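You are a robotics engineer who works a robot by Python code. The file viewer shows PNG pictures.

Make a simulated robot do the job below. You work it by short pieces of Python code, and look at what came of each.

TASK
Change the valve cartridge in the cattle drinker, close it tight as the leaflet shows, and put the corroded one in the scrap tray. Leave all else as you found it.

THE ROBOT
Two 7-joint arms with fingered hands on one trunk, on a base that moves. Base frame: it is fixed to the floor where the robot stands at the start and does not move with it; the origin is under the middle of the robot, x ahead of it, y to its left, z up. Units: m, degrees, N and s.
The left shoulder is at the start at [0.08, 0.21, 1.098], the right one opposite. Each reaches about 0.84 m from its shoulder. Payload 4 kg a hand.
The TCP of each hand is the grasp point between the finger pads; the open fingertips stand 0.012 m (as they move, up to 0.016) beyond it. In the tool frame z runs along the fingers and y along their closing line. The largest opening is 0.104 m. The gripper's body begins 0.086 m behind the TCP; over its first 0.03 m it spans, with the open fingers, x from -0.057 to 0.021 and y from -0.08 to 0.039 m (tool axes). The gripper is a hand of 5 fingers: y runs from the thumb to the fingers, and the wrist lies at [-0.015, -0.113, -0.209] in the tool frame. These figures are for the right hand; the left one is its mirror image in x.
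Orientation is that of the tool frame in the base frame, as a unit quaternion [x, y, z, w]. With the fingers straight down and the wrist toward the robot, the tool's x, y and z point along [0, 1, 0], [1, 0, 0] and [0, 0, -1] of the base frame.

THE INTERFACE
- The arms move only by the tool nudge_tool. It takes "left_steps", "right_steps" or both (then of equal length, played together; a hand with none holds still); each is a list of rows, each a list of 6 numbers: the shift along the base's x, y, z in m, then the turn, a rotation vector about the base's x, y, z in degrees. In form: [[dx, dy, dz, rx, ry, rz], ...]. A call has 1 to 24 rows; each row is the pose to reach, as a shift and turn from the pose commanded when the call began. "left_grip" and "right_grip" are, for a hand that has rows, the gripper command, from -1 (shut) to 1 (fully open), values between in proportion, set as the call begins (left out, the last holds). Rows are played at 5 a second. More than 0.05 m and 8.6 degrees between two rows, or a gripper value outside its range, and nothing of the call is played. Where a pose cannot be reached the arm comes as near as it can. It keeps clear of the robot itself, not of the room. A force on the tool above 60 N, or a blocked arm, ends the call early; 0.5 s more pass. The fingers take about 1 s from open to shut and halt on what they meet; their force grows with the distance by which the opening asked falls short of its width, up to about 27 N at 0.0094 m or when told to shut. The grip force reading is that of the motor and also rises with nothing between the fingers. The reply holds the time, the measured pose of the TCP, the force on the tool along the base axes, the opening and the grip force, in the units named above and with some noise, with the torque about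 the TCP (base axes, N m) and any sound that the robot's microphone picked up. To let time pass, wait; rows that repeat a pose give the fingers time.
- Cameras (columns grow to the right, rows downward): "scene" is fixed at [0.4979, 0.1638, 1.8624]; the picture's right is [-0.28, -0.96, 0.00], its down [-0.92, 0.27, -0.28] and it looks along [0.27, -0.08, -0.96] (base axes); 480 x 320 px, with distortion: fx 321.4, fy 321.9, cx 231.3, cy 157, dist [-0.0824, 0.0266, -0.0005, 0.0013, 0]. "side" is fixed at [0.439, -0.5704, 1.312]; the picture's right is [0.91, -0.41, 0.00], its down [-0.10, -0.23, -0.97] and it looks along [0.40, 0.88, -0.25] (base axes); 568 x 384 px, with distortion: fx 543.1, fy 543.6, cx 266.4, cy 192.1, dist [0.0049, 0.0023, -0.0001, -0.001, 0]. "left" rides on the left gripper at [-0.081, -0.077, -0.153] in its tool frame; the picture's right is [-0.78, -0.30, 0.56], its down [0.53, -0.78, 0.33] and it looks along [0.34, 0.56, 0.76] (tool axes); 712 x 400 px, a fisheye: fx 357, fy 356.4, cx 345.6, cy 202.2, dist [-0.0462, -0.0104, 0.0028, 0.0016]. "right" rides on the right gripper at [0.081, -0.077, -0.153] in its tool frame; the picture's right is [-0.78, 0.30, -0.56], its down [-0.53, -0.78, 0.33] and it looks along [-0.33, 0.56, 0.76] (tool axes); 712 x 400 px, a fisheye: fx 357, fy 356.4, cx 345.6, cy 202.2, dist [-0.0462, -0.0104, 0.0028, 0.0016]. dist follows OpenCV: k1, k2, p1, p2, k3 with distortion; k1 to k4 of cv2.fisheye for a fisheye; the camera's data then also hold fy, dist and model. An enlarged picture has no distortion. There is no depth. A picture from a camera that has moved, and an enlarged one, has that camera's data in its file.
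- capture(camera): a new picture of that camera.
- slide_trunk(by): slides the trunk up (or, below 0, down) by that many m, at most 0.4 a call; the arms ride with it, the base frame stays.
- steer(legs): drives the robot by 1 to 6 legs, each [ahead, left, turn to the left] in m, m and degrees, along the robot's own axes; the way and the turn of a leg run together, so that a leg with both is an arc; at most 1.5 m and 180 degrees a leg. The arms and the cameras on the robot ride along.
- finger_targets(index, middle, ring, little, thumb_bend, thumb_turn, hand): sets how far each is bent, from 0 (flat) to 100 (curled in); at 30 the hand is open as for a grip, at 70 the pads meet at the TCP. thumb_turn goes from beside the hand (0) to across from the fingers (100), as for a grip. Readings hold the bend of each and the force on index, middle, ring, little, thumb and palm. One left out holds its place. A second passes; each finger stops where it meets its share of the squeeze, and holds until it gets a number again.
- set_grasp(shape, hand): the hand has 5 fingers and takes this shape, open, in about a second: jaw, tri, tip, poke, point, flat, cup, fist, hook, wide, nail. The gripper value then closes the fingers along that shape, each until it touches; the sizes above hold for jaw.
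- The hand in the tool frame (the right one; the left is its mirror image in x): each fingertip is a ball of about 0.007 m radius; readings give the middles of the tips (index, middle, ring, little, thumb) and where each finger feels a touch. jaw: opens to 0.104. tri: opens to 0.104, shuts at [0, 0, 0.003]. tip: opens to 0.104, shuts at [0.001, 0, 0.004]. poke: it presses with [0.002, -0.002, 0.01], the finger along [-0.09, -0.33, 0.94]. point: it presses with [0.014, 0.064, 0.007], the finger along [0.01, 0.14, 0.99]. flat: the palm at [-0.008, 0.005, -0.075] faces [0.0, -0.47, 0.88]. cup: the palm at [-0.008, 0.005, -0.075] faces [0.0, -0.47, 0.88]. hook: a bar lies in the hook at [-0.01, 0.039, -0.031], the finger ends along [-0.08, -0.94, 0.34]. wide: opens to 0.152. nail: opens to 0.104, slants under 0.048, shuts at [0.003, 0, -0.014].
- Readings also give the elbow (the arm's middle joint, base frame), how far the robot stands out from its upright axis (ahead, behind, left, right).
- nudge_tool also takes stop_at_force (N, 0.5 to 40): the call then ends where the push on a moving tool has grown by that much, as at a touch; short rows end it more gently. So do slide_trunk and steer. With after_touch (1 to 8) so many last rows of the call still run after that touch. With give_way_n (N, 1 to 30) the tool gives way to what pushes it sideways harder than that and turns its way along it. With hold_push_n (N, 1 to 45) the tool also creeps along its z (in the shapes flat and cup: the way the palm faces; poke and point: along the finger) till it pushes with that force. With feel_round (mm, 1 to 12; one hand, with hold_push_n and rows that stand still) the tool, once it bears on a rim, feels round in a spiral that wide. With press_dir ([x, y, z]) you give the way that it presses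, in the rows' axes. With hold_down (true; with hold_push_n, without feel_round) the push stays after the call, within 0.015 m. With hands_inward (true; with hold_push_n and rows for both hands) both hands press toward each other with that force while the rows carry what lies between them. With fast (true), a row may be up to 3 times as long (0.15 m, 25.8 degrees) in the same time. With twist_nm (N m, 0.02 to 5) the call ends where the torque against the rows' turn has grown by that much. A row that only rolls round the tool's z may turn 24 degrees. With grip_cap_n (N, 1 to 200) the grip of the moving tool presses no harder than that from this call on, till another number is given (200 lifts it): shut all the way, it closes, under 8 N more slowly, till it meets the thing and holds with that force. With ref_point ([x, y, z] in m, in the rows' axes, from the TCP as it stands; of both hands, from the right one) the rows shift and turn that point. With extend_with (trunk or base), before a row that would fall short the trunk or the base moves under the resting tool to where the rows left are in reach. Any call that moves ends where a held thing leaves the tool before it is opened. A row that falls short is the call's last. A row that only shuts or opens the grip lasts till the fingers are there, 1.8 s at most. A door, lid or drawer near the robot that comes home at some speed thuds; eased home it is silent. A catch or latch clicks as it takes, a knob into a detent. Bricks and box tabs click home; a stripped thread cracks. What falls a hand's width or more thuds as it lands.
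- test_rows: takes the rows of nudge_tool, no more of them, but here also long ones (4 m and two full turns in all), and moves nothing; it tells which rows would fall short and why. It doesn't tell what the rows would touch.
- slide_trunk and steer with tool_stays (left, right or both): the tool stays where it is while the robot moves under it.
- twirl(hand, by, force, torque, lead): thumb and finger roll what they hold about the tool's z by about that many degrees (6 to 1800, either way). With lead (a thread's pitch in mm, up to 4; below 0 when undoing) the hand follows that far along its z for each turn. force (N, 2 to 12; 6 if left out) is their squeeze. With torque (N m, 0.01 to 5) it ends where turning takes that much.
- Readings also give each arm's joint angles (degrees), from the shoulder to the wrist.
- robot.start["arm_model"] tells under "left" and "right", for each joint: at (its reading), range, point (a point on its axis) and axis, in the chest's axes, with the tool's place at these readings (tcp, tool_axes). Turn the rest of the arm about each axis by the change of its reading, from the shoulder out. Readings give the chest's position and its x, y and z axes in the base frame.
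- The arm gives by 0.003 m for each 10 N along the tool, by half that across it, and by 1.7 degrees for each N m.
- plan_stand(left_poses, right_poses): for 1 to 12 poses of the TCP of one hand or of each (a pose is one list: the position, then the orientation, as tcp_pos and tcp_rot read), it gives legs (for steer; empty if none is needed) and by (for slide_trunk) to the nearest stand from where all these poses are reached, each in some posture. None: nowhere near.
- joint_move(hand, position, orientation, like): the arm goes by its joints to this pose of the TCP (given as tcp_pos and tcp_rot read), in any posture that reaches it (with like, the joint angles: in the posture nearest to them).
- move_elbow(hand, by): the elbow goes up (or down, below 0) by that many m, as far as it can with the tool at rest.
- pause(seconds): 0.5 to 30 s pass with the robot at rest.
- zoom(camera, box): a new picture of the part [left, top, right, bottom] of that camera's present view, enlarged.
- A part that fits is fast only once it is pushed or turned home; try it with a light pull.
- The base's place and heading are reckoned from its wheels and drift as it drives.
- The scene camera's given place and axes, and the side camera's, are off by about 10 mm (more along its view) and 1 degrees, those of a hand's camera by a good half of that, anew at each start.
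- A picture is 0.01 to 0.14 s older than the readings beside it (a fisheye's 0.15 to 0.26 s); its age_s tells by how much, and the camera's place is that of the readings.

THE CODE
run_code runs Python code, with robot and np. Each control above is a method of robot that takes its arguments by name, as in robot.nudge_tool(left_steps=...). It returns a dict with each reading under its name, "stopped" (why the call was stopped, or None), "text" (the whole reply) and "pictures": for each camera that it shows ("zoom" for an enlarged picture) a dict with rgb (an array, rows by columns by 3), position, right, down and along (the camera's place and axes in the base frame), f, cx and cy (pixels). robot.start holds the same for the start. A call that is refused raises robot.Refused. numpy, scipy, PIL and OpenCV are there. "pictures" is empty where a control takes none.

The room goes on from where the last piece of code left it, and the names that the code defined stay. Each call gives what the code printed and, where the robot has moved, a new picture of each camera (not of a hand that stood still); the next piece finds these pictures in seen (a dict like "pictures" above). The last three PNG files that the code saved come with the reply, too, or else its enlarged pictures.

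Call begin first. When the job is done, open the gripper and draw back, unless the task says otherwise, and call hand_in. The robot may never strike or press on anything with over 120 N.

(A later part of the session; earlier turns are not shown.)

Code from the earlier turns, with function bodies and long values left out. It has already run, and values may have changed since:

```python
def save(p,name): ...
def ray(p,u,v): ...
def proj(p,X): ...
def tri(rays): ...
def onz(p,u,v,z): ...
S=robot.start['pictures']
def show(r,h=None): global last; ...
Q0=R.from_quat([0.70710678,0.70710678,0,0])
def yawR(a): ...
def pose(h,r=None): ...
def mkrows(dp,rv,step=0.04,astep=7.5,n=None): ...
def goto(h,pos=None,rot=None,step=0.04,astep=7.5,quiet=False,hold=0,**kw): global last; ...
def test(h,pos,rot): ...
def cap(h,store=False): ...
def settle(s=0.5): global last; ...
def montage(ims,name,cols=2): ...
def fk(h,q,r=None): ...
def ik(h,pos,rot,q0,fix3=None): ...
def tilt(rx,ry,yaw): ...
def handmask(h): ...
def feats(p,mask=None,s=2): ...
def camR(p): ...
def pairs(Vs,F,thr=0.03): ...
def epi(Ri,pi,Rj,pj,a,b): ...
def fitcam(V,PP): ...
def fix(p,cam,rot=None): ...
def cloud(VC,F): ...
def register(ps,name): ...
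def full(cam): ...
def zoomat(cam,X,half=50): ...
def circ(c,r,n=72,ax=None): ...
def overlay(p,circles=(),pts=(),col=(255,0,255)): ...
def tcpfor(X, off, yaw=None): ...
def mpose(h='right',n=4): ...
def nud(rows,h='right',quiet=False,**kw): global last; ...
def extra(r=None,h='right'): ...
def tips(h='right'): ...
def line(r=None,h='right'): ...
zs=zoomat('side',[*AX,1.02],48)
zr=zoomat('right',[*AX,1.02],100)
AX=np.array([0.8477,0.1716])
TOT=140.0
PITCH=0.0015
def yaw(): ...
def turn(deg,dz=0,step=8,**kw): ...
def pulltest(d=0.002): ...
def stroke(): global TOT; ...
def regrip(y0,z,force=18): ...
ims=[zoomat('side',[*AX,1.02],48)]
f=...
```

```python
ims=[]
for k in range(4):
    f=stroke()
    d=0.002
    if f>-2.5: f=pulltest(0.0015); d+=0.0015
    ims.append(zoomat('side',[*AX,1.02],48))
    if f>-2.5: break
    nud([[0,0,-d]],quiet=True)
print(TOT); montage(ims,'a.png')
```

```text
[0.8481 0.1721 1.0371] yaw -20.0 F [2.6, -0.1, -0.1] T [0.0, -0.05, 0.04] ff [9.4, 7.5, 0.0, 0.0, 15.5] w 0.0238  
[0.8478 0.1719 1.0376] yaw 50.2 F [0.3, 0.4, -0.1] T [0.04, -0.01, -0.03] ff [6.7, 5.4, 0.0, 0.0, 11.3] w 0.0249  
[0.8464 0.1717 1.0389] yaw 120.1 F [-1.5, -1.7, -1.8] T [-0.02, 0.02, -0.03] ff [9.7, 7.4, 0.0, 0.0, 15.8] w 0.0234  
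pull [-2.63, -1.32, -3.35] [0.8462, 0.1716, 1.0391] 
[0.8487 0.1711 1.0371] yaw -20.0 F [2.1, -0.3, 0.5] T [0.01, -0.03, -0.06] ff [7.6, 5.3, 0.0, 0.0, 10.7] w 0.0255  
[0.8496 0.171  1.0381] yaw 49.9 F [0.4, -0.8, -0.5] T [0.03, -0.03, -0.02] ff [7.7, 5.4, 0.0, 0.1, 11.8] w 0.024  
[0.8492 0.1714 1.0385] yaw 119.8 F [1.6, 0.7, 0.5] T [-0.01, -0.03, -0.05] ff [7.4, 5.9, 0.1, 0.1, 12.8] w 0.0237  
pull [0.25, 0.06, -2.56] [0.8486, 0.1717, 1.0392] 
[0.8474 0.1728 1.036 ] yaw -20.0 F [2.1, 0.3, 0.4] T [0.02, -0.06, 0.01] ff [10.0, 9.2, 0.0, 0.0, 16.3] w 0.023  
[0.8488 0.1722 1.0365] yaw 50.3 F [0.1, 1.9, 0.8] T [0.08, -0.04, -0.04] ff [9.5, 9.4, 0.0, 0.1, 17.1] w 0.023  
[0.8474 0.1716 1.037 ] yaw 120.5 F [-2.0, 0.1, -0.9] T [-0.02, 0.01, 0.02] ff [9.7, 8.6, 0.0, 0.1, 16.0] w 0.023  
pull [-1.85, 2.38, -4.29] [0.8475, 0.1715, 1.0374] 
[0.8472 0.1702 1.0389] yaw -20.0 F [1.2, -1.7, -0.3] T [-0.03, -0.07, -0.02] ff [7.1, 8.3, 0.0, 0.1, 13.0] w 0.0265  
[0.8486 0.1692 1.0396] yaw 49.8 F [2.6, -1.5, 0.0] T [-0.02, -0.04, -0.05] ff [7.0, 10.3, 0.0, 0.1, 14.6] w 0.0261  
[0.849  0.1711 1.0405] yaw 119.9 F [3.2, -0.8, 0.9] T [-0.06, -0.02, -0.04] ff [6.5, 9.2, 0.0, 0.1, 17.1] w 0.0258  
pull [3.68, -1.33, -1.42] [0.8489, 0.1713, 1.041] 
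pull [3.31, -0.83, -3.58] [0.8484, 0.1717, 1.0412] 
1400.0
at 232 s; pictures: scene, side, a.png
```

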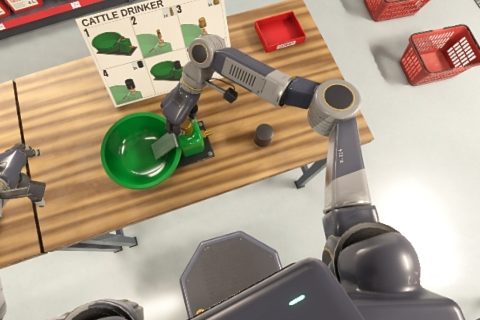

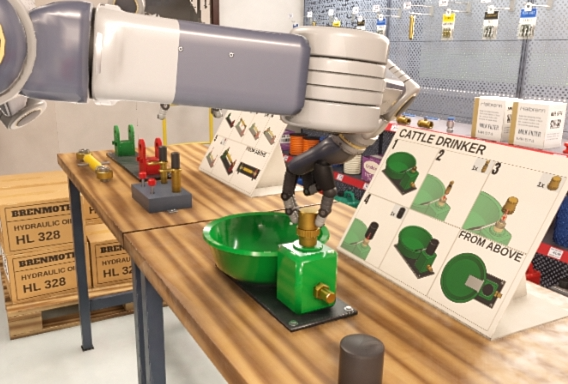

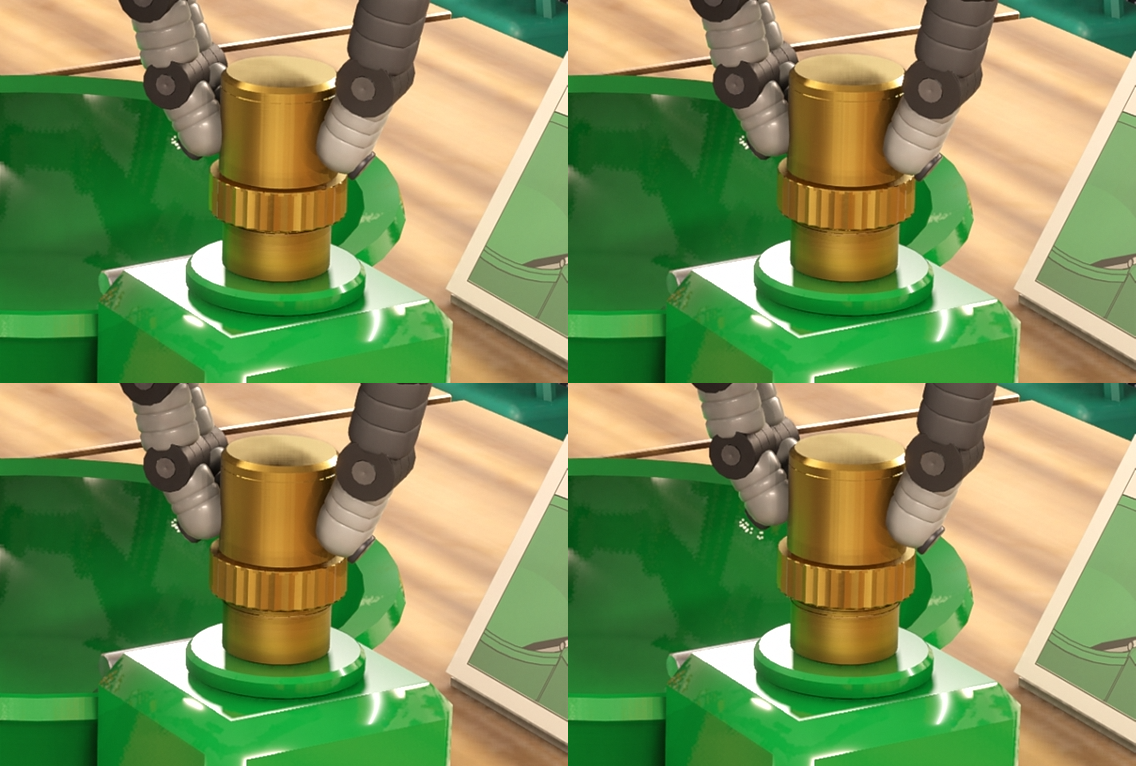

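```python
ims=[]
for k in range(4):
    f=stroke()
    d=0.002
    if f>-2.5: f=pulltest(0.0015); d+=0.0015
    ims.append(zoomat('side',[*AX,1.02],48))
    if f>-2.0: break
    nud([[0,0,-d]],quiet=True)
print(TOT); montage(ims,'a.png')
```

```text
[0.847  0.1715 1.0377] yaw -20.1 F [-0.1, -0.9, 0.4] T [0.0, -0.02, -0.04] ff [4.7, 6.9, 0.0, 0.0, 11.1] w 0.0261  
[0.8491 0.1711 1.0373] yaw 50.0 F [0.0, -0.4, -0.5] T [-0.03, -0.03, 0.02] ff [6.0, 6.8, 0.0, 0.0, 11.7] w 0.0253  
[0.8493 0.1712 1.0371] yaw 120.1 F [1.0, 0.3, -0.4] T [0.0, -0.03, 0.0] ff [6.1, 8.0, 0.0, 0.1, 13.8] w 0.0254  
pull [0.38, -0.63, -1.63] [0.8484, 0.1722, 1.0396] 
pull [0.53, -0.04, -1.4] [0.849, 0.172, 1.0412] 
1540.0
at 248 s; pictures: scene, side, a.png
```

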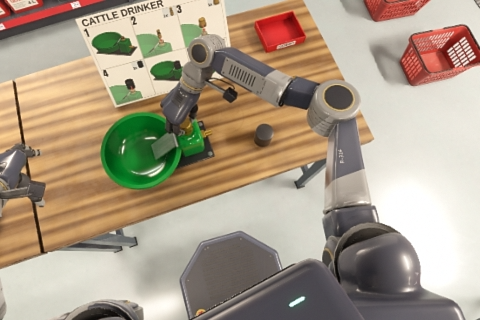

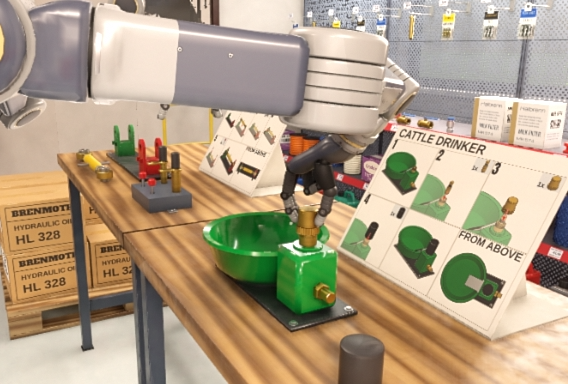

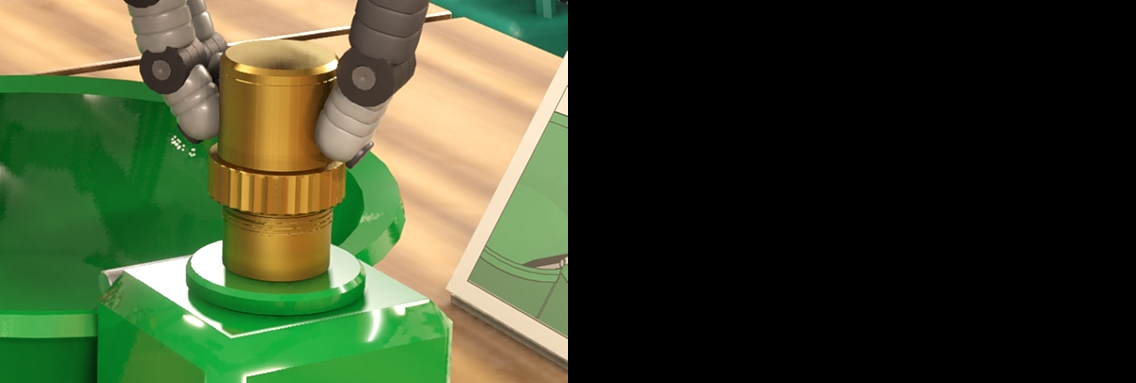

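```python
extra()
nud([[0,0,0.004*i] for i in range(1,14)]+[[0,0,0.052]]*3,stop_at_force=5); extra()
zs=zoomat('side',[*AX,1.04],60); zr=zoomat('right',[*AX,1.04],100)
montage([zr,zs],'a.png')
```

```text
right_mean force: [0.53, -0.04, -1.4]
   right_gripper_width: 0.0261
   right_grasp_force: 15.2
   right_bend: [61.0, 61.0, 100.0, 100.0, 59.0, 100.0]
   right_finger forces: [6.9, 8.3, 0.1, 0.0, 14.1, 0.0]
   right_fingertips: [[0.009, 0.0193, 0.0025], [-0.0086, 0.0192, 0.0036], [-0.025, -0.0041, -0.0658], [-0.0361, -0.0053, -0.0699], [0.0004, -0.0198, 0.0029]]
   right_touch: [[0.0061, 0.0145, 0.0024], [-0.0062, 0.0155, 0.0039], -, -, [0.001, -0.0153, 0.0028]]
   right joints allow a turn about the tool's z of: [60.0, -50.0]
   stops so far: 1
stopped: None t 251.1
right pos [0.8479 0.1721 1.0949] rot [-0.258  0.966  0.002 -0.002] F [-0.3, 0.5, -1.2] T [-0.05, 0.01, -0.01] w 0.0242 g 17.6 ff [8.4, 8.8, 0.0, 0.0, 16.1, 0.1] q [10.6, 88.7, -88.6, 51.1, 124.9, -83.8, -81.5]
   right_mean force: [0.22, 0.03, -1.41]
   right_gripper_width: 0.0242
   right_grasp_force: 17.6
   right_bend: [61.0, 61.0, 100.0, 100.0, 60.0, 100.0]
   right_finger forces: [8.4, 8.8, 0.0, 0.0, 16.1, 0.1]
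   right_fingertips: [[0.0084, 0.0189, 0.0038], [-0.0089, 0.0192, 0.0034], [-0.025, -0.0041, -0.0658], [-0.0361, -0.0053, -0.0699], [0.0004, -0.0198, 0.0029]]
   right_touch: [[0.0075, 0.0149, 0.0036], [-0.0057, 0.0155, 0.0036], -, -, [-0.0003, -0.0151, 0.0035]]
   right joints allow a turn about the tool's z of: [70.0, -40.0]
   stops so far: 1
at 251 s; pictures: scene, right, side, a.png
```

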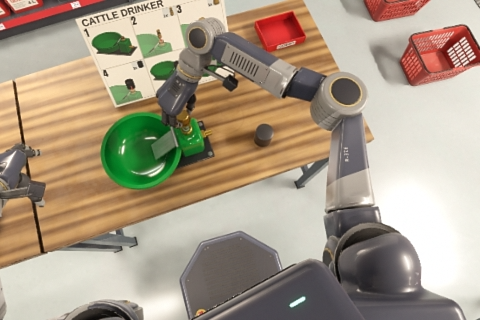

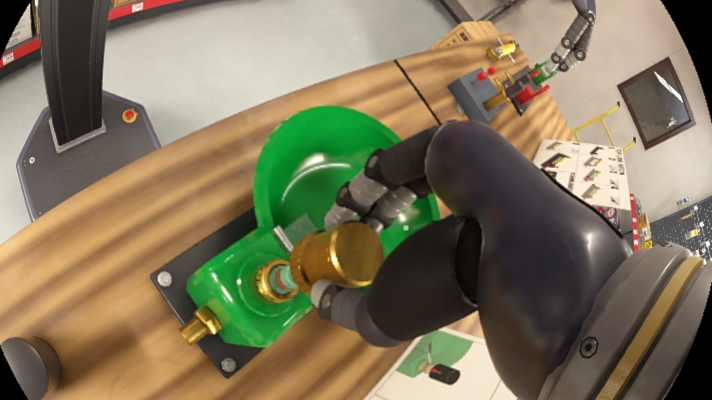

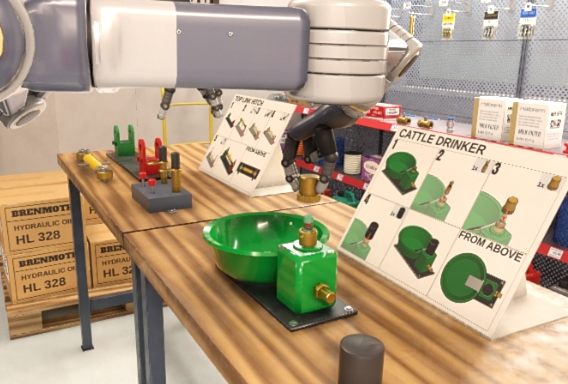

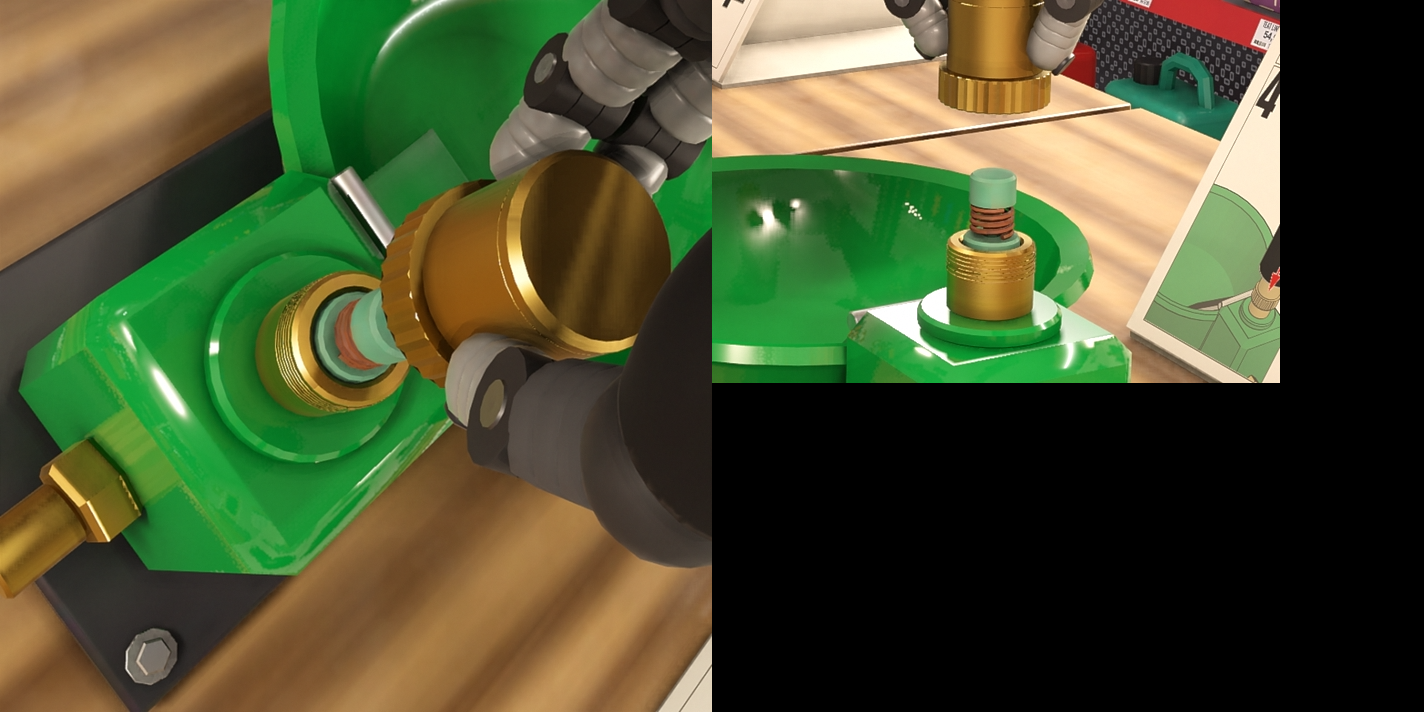

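```python
CAPP=np.array([0.92,-0.01])
r=goto('right',[0.88,0.08,1.10],yawR(20),step=0.03); assert not r['stopped']
r=goto('right',[*CAPP,1.06],yawR(20),step=0.03); assert not r['stopped']
r=goto('right',[*CAPP,0.925],yawR(20),step=0.02); assert not r['stopped']
nud([[0,0,-0.002*i] for i in range(1,16)],stop_at_force=2.5); extra(); mpose(n=2)
zs=zoomat('side',[*CAPP,0.91],60); zr=zoomat('right',[*CAPP,0.91],100)
montage([zr,zs],'a.png')
```

```text
stopped: None t 255.3
right pos [0.8793 0.0786 1.0992] rot [ 0.572  0.821 -0.005  0.001] F [1.0, 0.5, -1.8] T [0.01, -0.01, -0.01] w 0.0247 g 18.0 ff [8.8, 8.4, 0.1, 0.1, 16.1, 0.0] q [28.6, 64.5, -63.3, 95.1, 44.1, -84.8, 29.9]
stopped: None t 256.7
right pos [ 0.9225 -0.009   1.0604] rot [ 0.575  0.818  0.003 -0.002] F [-0.9, 0.3, -0.9] T [0.02, 0.01, -0.01] w 0.0243 g 17.8 ff [8.9, 8.5, 0.1, 0.0, 16.0, 0.1] q [38.9, 60.0, -62.8, 86.3, 47.6, -74.9, 13.2]
stopped: None t 258.7
right pos [ 0.9179 -0.011   0.9263] rot [ 0.572  0.82  -0.002  0.   ] F [-0.5, 0.3, -1.2] T [0.0, 0.0, -0.03] w 0.0243 g 17.8 ff [8.9, 8.5, 0.0, 0.0, 16.0, 0.0] q [41.6, 46.5, -71.6, 78.2, 38.6, -58.1, 8.1]
stopped: stopped in row 12 (right hand): the force on the tool changed by as much as was asked; the commanded pose now lies on the row's line, as far along as the tool got t 261.6
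right pos [ 0.9183 -0.0111  0.9047] rot [ 0.573  0.819 -0.001  0.001] F [0.5, 0.0, -0.9] T [-0.03, 0.02, 0.03] w 0.0249 g 17.8 ff [9.0, 9.1, 0.0, 0.0, 16.4, 0.0] q [41.3, 44.6, -71.9, 75.7, 37.6, -55.2, 7.0]
   right_gripper_width: 0.0249
   right_grasp_force: 17.8
   right_bend: [61.0, 61.0, 100.0, 100.0, 60.0, 100.0]
   right_finger forces: [9.0, 9.1, 0.0, 0.0, 16.4, 0.0]
   right_fingertips: [[0.0093, 0.0193, 0.0033], [-0.0089, 0.0192, 0.0034], [-0.025, -0.0041, -0.0658], [-0.0361, -0.0053, -0.0699], [0.0004, -0.0198, 0.0029]]
   right_touch: [[0.0074, 0.0151, 0.003], [-0.0069, 0.0144, 0.0045], -, -, [0.001, -0.0155, 0.0033]]
   right joints allow a turn about the tool's z of: [130.0, -90.0]
   stops so far: 1
   stopped in row 12 (right hand): the force on the tool changed by as much as was asked; the commanded pose now lies on the row's line, as far along as the tool got
mean [ 0.9183 -0.0111  0.9047] sd [0. 0. 0.] rot err [-0.16  0.   20.04] F [-0.09  0.1  -0.63] T [-0.005 -0.005 -0.005]
at 263 s; pictures: scene, right, side, a.png
```

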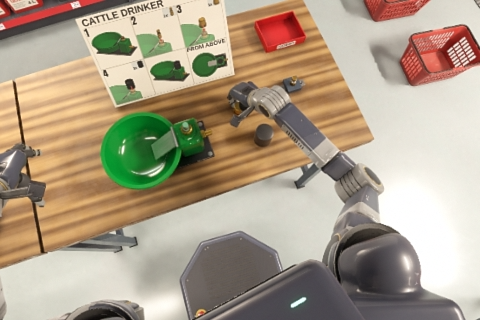

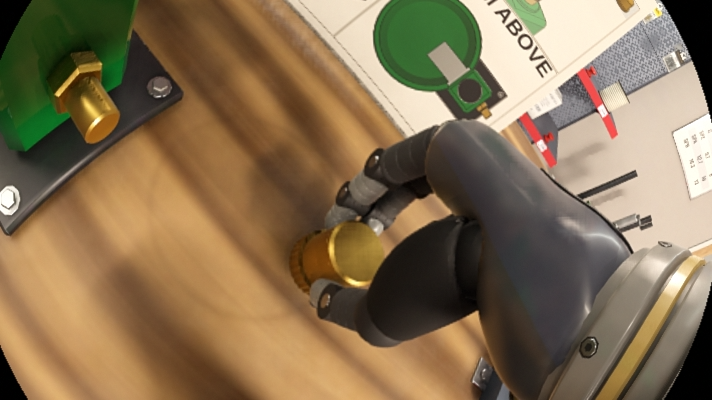

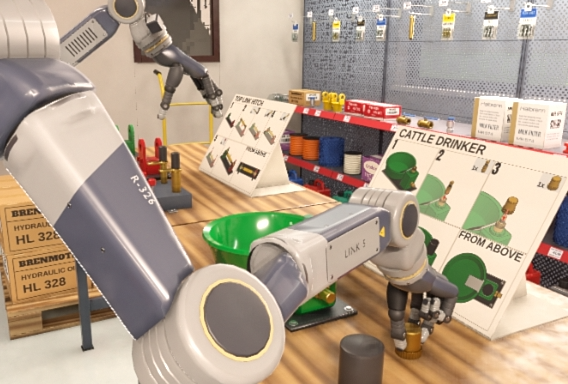

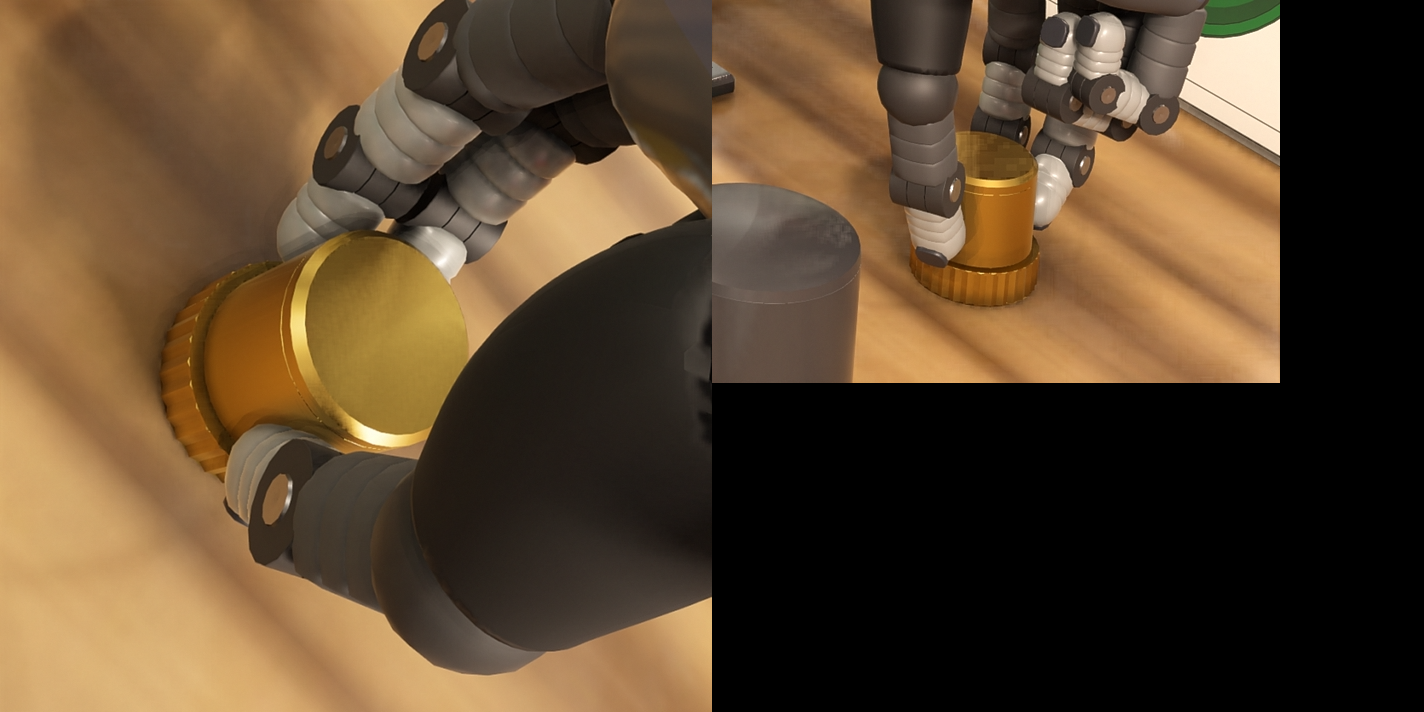

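```python
CAP_SET=pose('right')
nud([[0,0,0]]*3,right_grip=0.1)
r=goto('right',[0.9183,-0.0111,1.03],yawR(20),step=0.015); assert not r['stopped']
r=robot.move_elbow(hand='right',by=0.08); show(r,'right'); print(r['right_elbow'])
r=goto('right',[0.95,-0.22,1.02],yawR(20)); assert not r['stopped']; settle()
NEW=np.array([0.955,-0.205])
h1=zoomat('right',[*NEW,0.92],60); f1=full('right')
r=goto('right',[0.98,-0.21,1.02],yawR(-30)); assert not r['stopped']; settle()
h2=zoomat('right',[*NEW,0.92],60); f2=full('right')
montage([overlay(h1,pts=[[*NEW,0.93]]),overlay(h2,pts=[[*NEW,0.93]]),f1,f2],'a.png')
```

```text
stopped: None t 264.6
right pos [ 0.9183 -0.0112  0.9049] rot [ 0.573  0.819 -0.001  0.001] F [0.1, -0.2, 0.7] T [0.01, -0.02, 0.01] w 0.0565 g 0.1 ff [0.0, 0.0, 0.0, 0.1, 0.0, 0.1] q [41.3, 44.6, -71.9, 75.7, 37.6, -55.2, 7.0]
stopped: None t 266.8
right pos [ 0.9172 -0.0101  1.0299] rot [ 0.572  0.82  -0.001  0.001] F [-0.3, -0.1, 0.5] T [0.01, 0.01, 0.01] w 0.0565 g 0.0 ff [0.0, 0.1, 0.0, 0.0, 0.1, 0.0] q [39.8, 56.0, -64.6, 86.3, 44.5, -72.3, 11.9]
stopped: None t 268.0
right pos [ 0.9172 -0.0107  1.0288] rot [ 0.573  0.819 -0.001  0.001] F [-1.2, 0.1, 0.1] T [0.02, 0.03, -0.01] w 0.0565 g 0.0 ff [0.1, 0.0, 0.1, 0.0, 0.1, 0.1] q [44.5, 70.6, -83.3, 86.1, 56.7, -60.2, 22.4]
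[0.5959, -0.2687, 1.2065]
stopped: None t 270.4
right pos [ 0.9507 -0.22    1.0226] rot [ 0.572  0.82   0.003 -0.003] F [0.0, 0.1, 0.5] T [-0.02, 0.04, 0.01] w 0.0565 g 0.0 ff [0.1, 0.0, 0.0, 0.0, 0.1, 0.1] q [56.3, 71.4, -75.5, 61.2, 80.2, -58.1, -21.8]
stopped: None t 272.8
right pos [ 0.9801 -0.2093  1.0191] rot [ 0.866  0.499 -0.002  0.   ] F [-0.1, -1.0, 0.0] T [-0.02, 0.02, 0.0] w 0.0565 g 0.0 ff [0.1, 0.0, 0.1, 0.0, 0.0, 0.1] q [46.3, 74.1, -82.3, 65.7, 43.0, -66.7, 54.4]
at 273 s; pictures: scene, right, side, a.png
```

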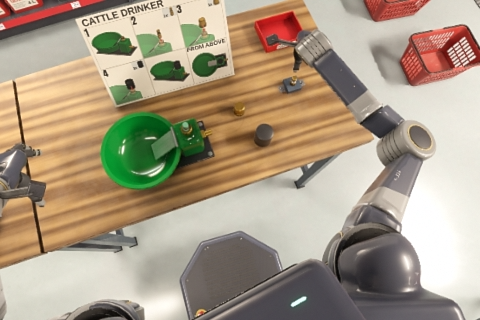

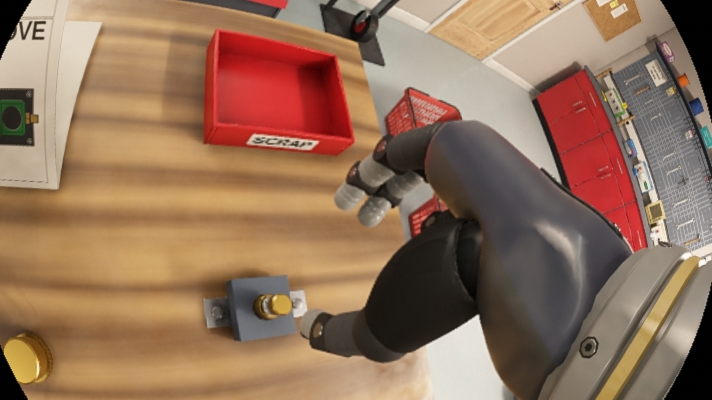

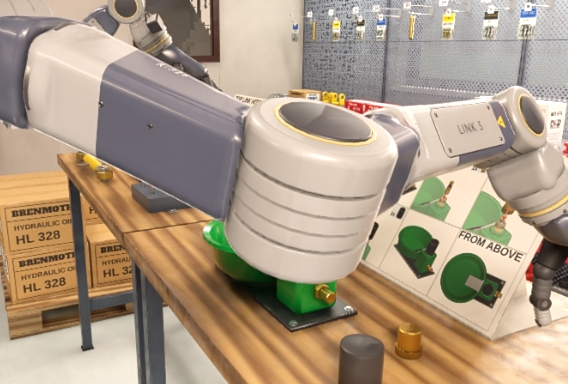

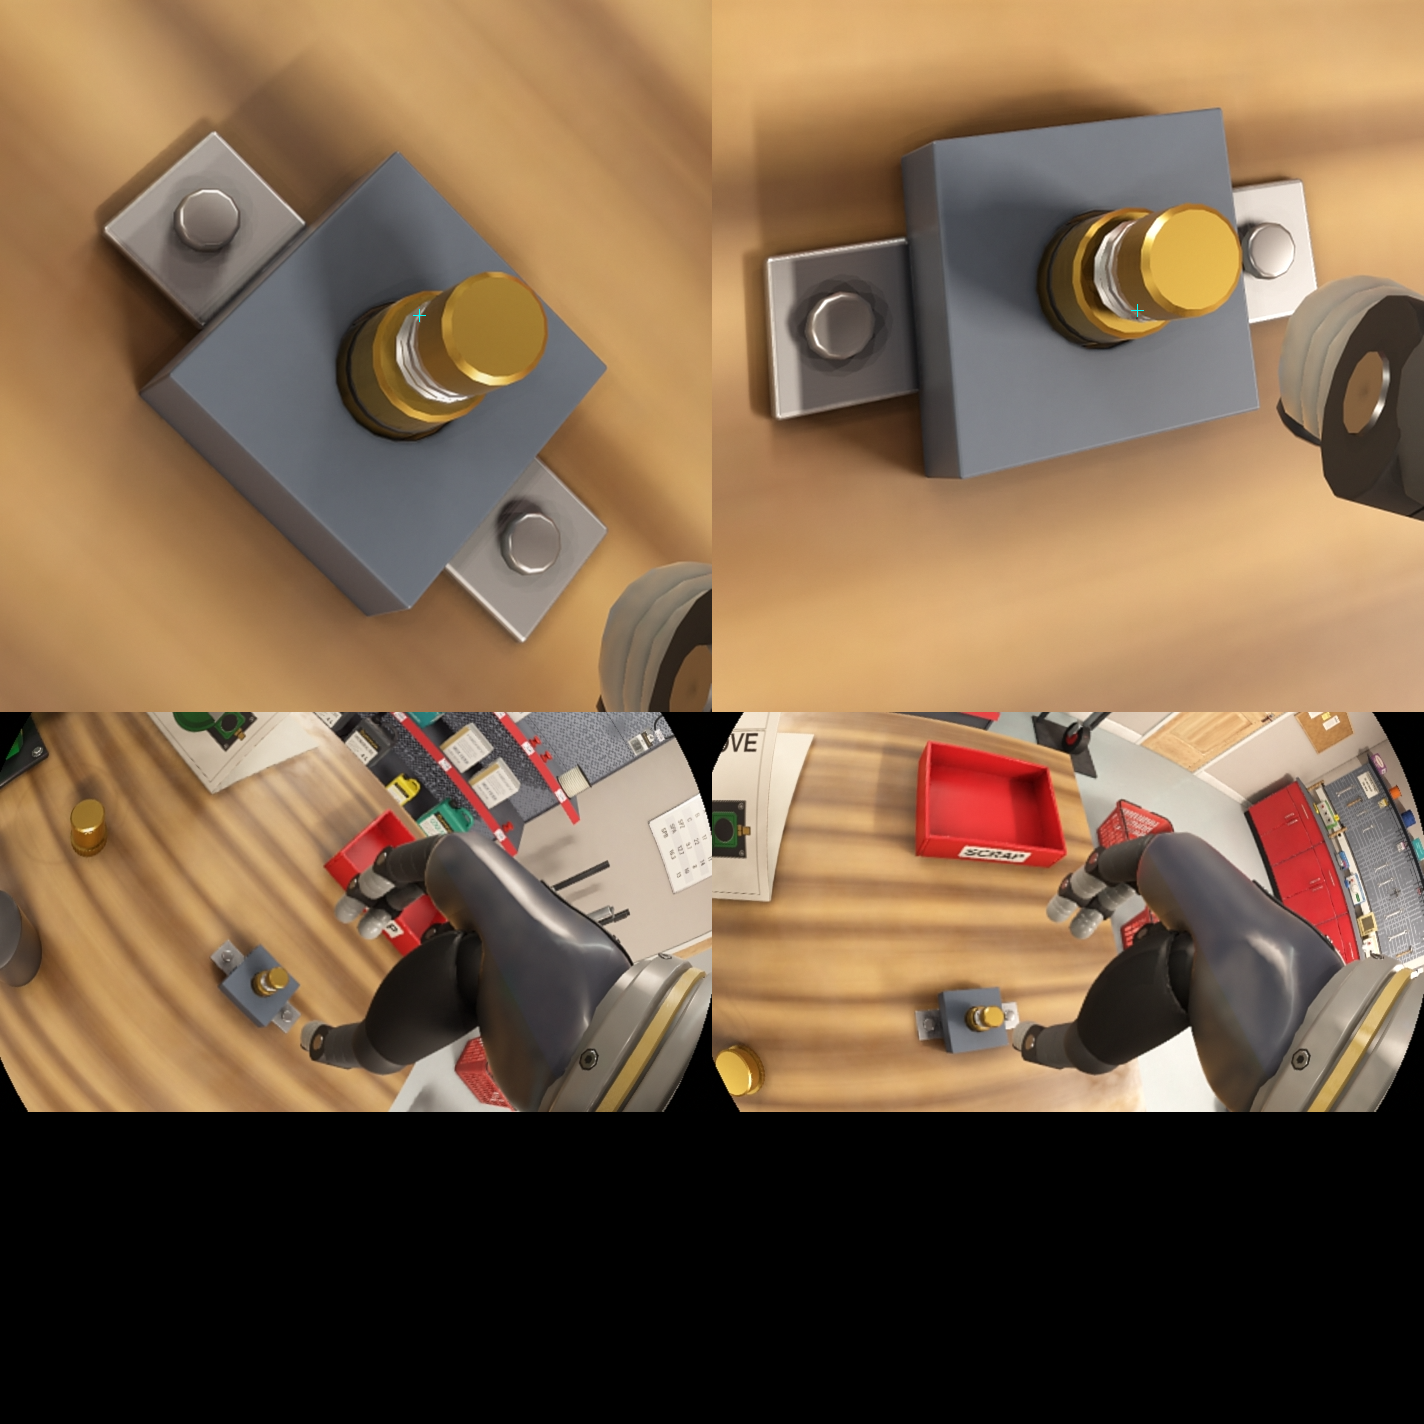

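```python
print('top',tri([ray(h1,498,325),ray(h2,1192-712,259)]))
cor=[tri([ray(h1,*a),ray(h2,b[0]-712,b[1])]) for a,b in [((398,153),(936,141)),((606,368),(1220,108)),((410,607),(1258,407)),((171,374),(962,476))]]
print(cor,np.mean([c[0] for c in cor],0))
sc=fix(S['scene'],'scene')
TR=[tri([ray(f2,*a),ray(sc,*b)]) for a,b in [((216,29),(255.5,21)),((336,56),(293,10.5)),((354,141),(305.5,36.5)),((214,125),(267,46.5))]]
print(TR); TRAY=np.mean([t[0] for t in TR],0); print(TRAY)
for yw,ry in [(0,0),(-15,0),(0,-20),(0,-35),(-15,-30)]:
    print(yw,ry); test('right',[TRAY[0]-0.01,TRAY[1],0.93],tilt(0,ry,yw))
print(last['chest position'],last['trunk travel left (down, up)'])
```

```text
top (array([ 0.9613, -0.213 ,  0.9326]), [0.0003, 0.0003])
[(array([ 0.9846, -0.1872,  0.8964]), [0.0001, 0.0001]), (array([ 0.9878, -0.2367,  0.8958]), [0.0001, 0.0001]), (array([ 0.9382, -0.2397,  0.8962]), [0.0002, 0.0002]), (array([ 0.9351, -0.1901,  0.8965]), [0.0001, 0.0001])] [ 0.9614 -0.2135  0.8962]
[(array([ 1.2199, -0.1581,  0.9219]), [0.0004, 0.0004]), (array([ 1.2371, -0.308 ,  0.9146]), [0.0005, 0.0005]), (array([ 1.118 , -0.3128,  0.9164]), [0.0013, 0.0013]), (array([ 1.1114, -0.1678,  0.9141]), [0.0007, 0.0007])]
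[ 1.1716 -0.2367  0.9167]
0 0
right hand would fall short: row 5, 6, 7, 8 (row 5: joint 4 at its end (1 is at the shoulder); short by 0.007 m and 1.0 degrees; no clear posture reaches the last pose from here; it does with the base 0.2 m ahead and 0.0 to the left; with extend_with the robot looks for a place from which the rows are in reach)
right fingertips at the last pose, as now bent (base frame): [[1.197, -0.228, 0.927], [1.197, -0.246, 0.926], [1.155, -0.262, 0.985], [1.153, -0.273, 0.992], [1.125, -0.237, 0.927]]
-15 0
right hand would fall short: row 5, 6, 7, 8 (row 5: joint 4 at its end (1 is at the shoulder); short by 0.005 m and 0.0 degrees; no clear posture reaches the last pose from here; it does with the base 0.2 m ahead and 0.0 to the left; with extend_with the robot looks for a place from which the rows are in reach)
right fingertips at the last pose, as now bent (base frame): [[1.198, -0.238, 0.927], [1.193, -0.255, 0.926], [1.149, -0.259, 0.985], [1.144, -0.269, 0.992], [1.126, -0.227, 0.927]]
0 -20
right hand would fall short: row 7, 8 (row 7: joint 4 at its end (1 is at the shoulder); short by 0.022 m and 4.0 degrees; no clear posture reaches the last pose from here; it does with the base 0.1 m ahead and 0.0 to the left and the trunk moved by -0.15; with extend_with the robot looks for a place from which the rows are in reach)
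right fingertips at the last pose, as now bent (base frame): [[1.196, -0.228, 0.939], [1.196, -0.246, 0.938], [1.136, -0.262, 0.979], [1.132, -0.273, 0.985], [1.128, -0.237, 0.914]]
0 -35
right hand would fall short: row 7, 8 (row 7: joint 4 at its end (1 is at the shoulder); short by 0.006 m and 1.0 degrees; the last pose is in reach with the trunk moved by -0.1 m; with extend_with the robot looks for a place from which the rows are in reach)
right fingertips at the last pose, as now bent (base frame): [[1.192, -0.228, 0.947], [1.193, -0.246, 0.946], [1.124, -0.262, 0.971], [1.119, -0.273, 0.975], [1.133, -0.237, 0.906]]
-15 -30
right hand would fall short: row 7, 8 (row 7: the arm is stretched; short by 0.007 m and 1.0 degrees; the last pose is in reach with the trunk moved by -0.1 m; with extend_with the robot looks for a place from which the rows are in reach)
right fingertips at the last pose, as now bent (base frame): [[1.195, -0.238, 0.945], [1.191, -0.255, 0.942], [1.123, -0.259, 0.971], [1.115, -0.269, 0.974], [1.132, -0.227, 0.909]]
[0.3327, 0.1554, 1.3067] [-0.683, 0.157]
at 273 s; pictures: scene, side
```

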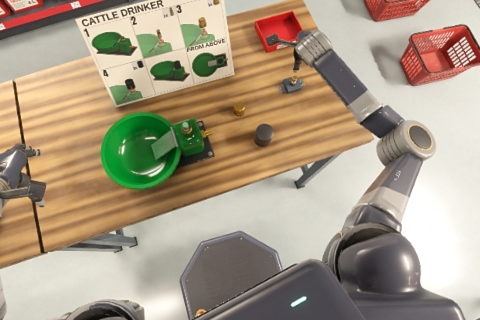

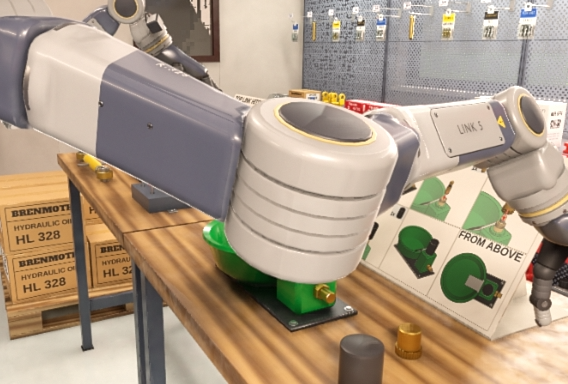

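```python
NEW=np.array([0.9613,-0.2132]); NEWTOP=0.9326
r=goto('right',[0.93,-0.08,1.11],yawR(0)); assert not r['stopped']
r=goto('right',[0.848,0.165,1.085],yawR(-20)); assert not r['stopped']; settle()
o1=zoomat('right',[*AX,1.025],55)
r=goto('right',[0.848,0.171,1.085],yawR(65)); assert not r['stopped']; settle()
o2=zoomat('right',[*AX,1.025],55)
OLD_side=zoomat('side',[*AX,1.02],48)
cs=[([*AX,1.039],0.0075),([*AX,1.015],0.014),([*AX,0.992],0.025)]
montage([overlay(o1,cs),overlay(o2,cs),OLD_side],'a.png')
```

```text
stopped: None t 274.9
right pos [ 0.9319 -0.0797  1.1102] rot [ 0.708  0.706 -0.003  0.001] F [0.1, -0.5, 0.2] T [0.02, 0.01, -0.02] w 0.0565 g 0.2 ff [0.1, 0.0, 0.0, 0.1, 0.0, 0.1] q [47.6, 81.9, -78.4, 86.8, 58.1, -71.9, 39.1]
stopped: None t 276.9
right pos [0.8485 0.1647 1.0861] rot [0.82  0.572 0.    0.002] F [0.4, 0.5, 0.3] T [0.0, 0.01, 0.01] w 0.0566 g 0.1 ff [0.0, 0.1, 0.0, 0.0, 0.1, 0.1] q [6.1, 80.9, -82.2, 87.4, 43.0, -102.0, 93.8]
stopped: None t 280.4
right pos [0.8473 0.1733 1.0842] rot [ 0.215  0.977  0.001 -0.002] F [0.6, -0.5, -0.2] T [-0.02, -0.03, 0.02] w 0.0566 g 0.0 ff [0.0, 0.0, 0.0, 0.0, 0.1, 0.1] q [24.8, 77.4, -78.8, 83.9, 81.9, -62.8, -9.2]
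at 281 s; pictures: scene, right, side, a.png
```

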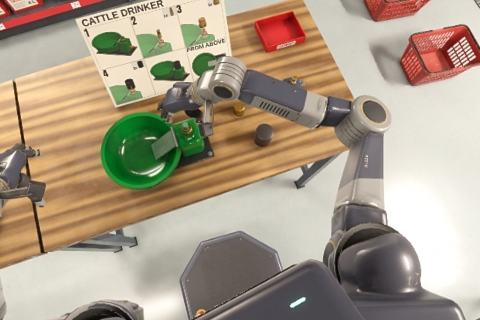

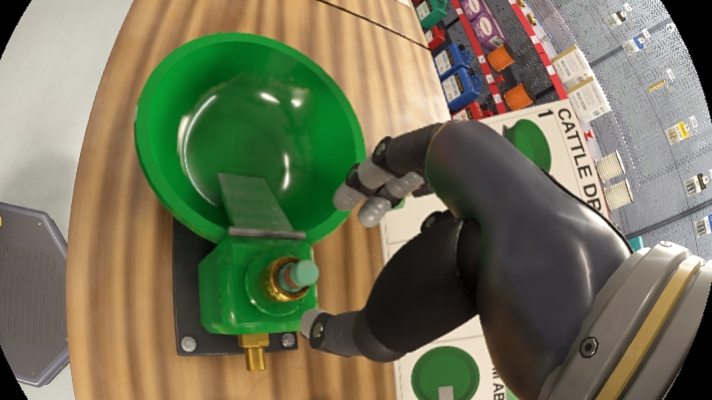

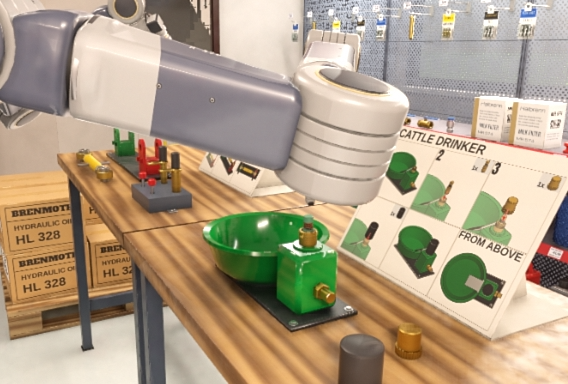

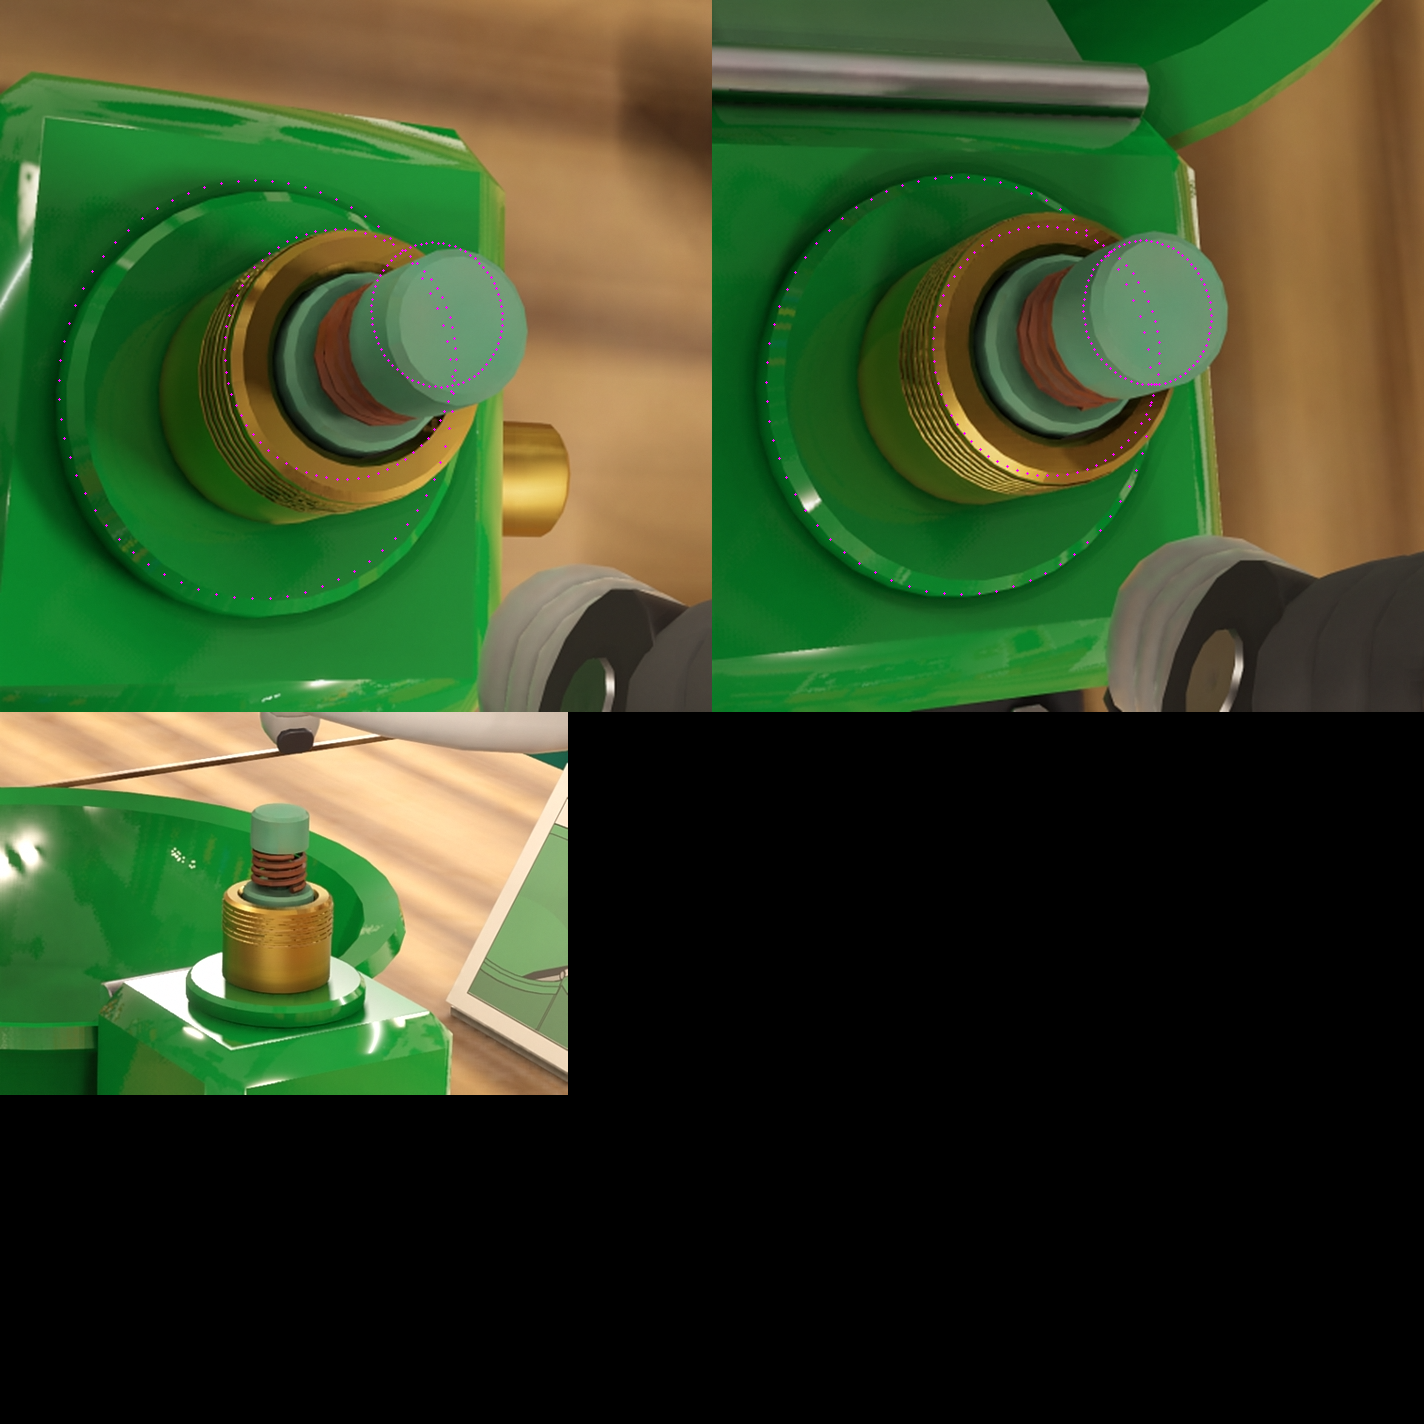

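```python
print(tri([ray(o1,462,322),ray(o2,1161-712,304)]),tri([ray(o1,358,364),ray(o2,1056-712,345)]))
YC=-15
r=goto('right',[*AX,1.07],yawR(YC),right_grip=-0.2); assert not r['stopped']
r=goto('right',[*AX,1.038],yawR(YC),step=0.006,stop_at_force=3); assert not r['stopped']
r=goto('right',[*AX,1.038],yawR(YC)); extra()
nud([[0,0,0]]*7,right_grip=-1,grip_cap_n=10); extra(); mpose(n=2)
zs=zoomat('side',[*AX,1.02],48); zr=zoomat('right',[*AX,1.025],70)
montage([zr,zs],'a.png')
```

```text
(array([0.846 , 0.1714, 1.0446]), [0.0002, 0.0002]) (array([0.846 , 0.1713, 1.0193]), [0.0004, 0.0004])
stopped: None t 284.3
right pos [0.8484 0.1698 1.0681] rot [0.793 0.609 0.002 0.   ] F [0.3, -1.0, 1.2] T [-0.02, -0.02, -0.02] w 0.0405 g 0.1 ff [0.0, 0.0, 0.1, 0.0, 0.1, 0.0] q [7.4, 79.6, -85.1, 88.4, 42.0, -96.5, 91.5]
stopped: None t 285.9
right pos [0.8477 0.1723 1.0387] rot [ 0.793  0.609 -0.003 -0.002] F [-0.3, -0.8, -0.1] T [0.0, -0.02, 0.03] w 0.0405 g 0.1 ff [0.1, 0.0, 0.0, 0.0, 0.1, 0.0] q [7.1, 77.0, -88.1, 87.0, 40.1, -93.6, 92.9]
stopped: None t 286.4
right pos [0.8455 0.171  1.0384] rot [ 0.792  0.61  -0.001  0.002] F [-0.4, 0.2, 1.3] T [0.02, -0.03, 0.02] w 0.0405 g 0.1 ff [0.1, 0.0, 0.0, 0.0, 0.1, 0.0] q [7.3, 76.9, -88.4, 87.5, 39.6, -93.7, 93.2]
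   right_gripper_width: 0.0405
   right_grasp_force: 0.1
   right_bend: [54.0, 54.0, 95.0, 96.0, 55.0, 100.0]
   right_finger forces: [0.1, 0.0, 0.0, 0.0, 0.1, 0.0]
   right_fingertips: [[0.0096, 0.028, 0.0034], [-0.0091, 0.0279, 0.0039], [-0.0252, -0.0065, -0.0549], [-0.0372, -0.0082, -0.062], [0.0004, -0.028, 0.0027]]
   right joints allow a turn about the tool's z of: [100.0, -180.0]
   stops so far: 1
stopped: None t 289.1
right pos [0.8455 0.171  1.0383] rot [ 0.792  0.61  -0.001  0.002] F [-0.4, -0.2, 0.4] T [0.0, -0.02, 0.02] w 0.0054 g 6.8 ff [2.8, 4.9, 0.1, 0.0, 7.1, 0.0] q [7.3, 76.9, -88.4, 87.5, 39.6, -93.8, 93.2]
   right_mean force: [0.11, -0.36, 0.16]
   right_gripper_width: 0.0054
   right_grasp_force: 6.8
   right_bend: [67.0, 68.0, 100.0, 100.0, 67.0, 100.0]
   right_finger forces: [2.8, 4.9, 0.1, 0.0, 7.1, 0.0]
   right_fingertips: [[0.0086, 0.0105, 0.0037], [-0.0092, 0.009, 0.0042], [-0.025, -0.0056, -0.0641], [-0.0352, -0.0073, -0.0701], [0.0015, -0.0129, 0.0031]]
   right_touch: [[0.0055, 0.0061, 0.0042], [-0.005, 0.0058, 0.0048], -, -, [0.0004, -0.0073, 0.0032]]
   right joints allow a turn about the tool's z of: [100.0, -180.0]
   stops so far: 1
mean [0.8455 0.1709 1.0383] sd [0. 0. 0.] rot err [ -0.24  -0.08 -14.95] F [ 0.05 -0.38  0.32] T [-0.025  0.02   0.   ]
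at 290 s; pictures: scene, right, side, a.png
```

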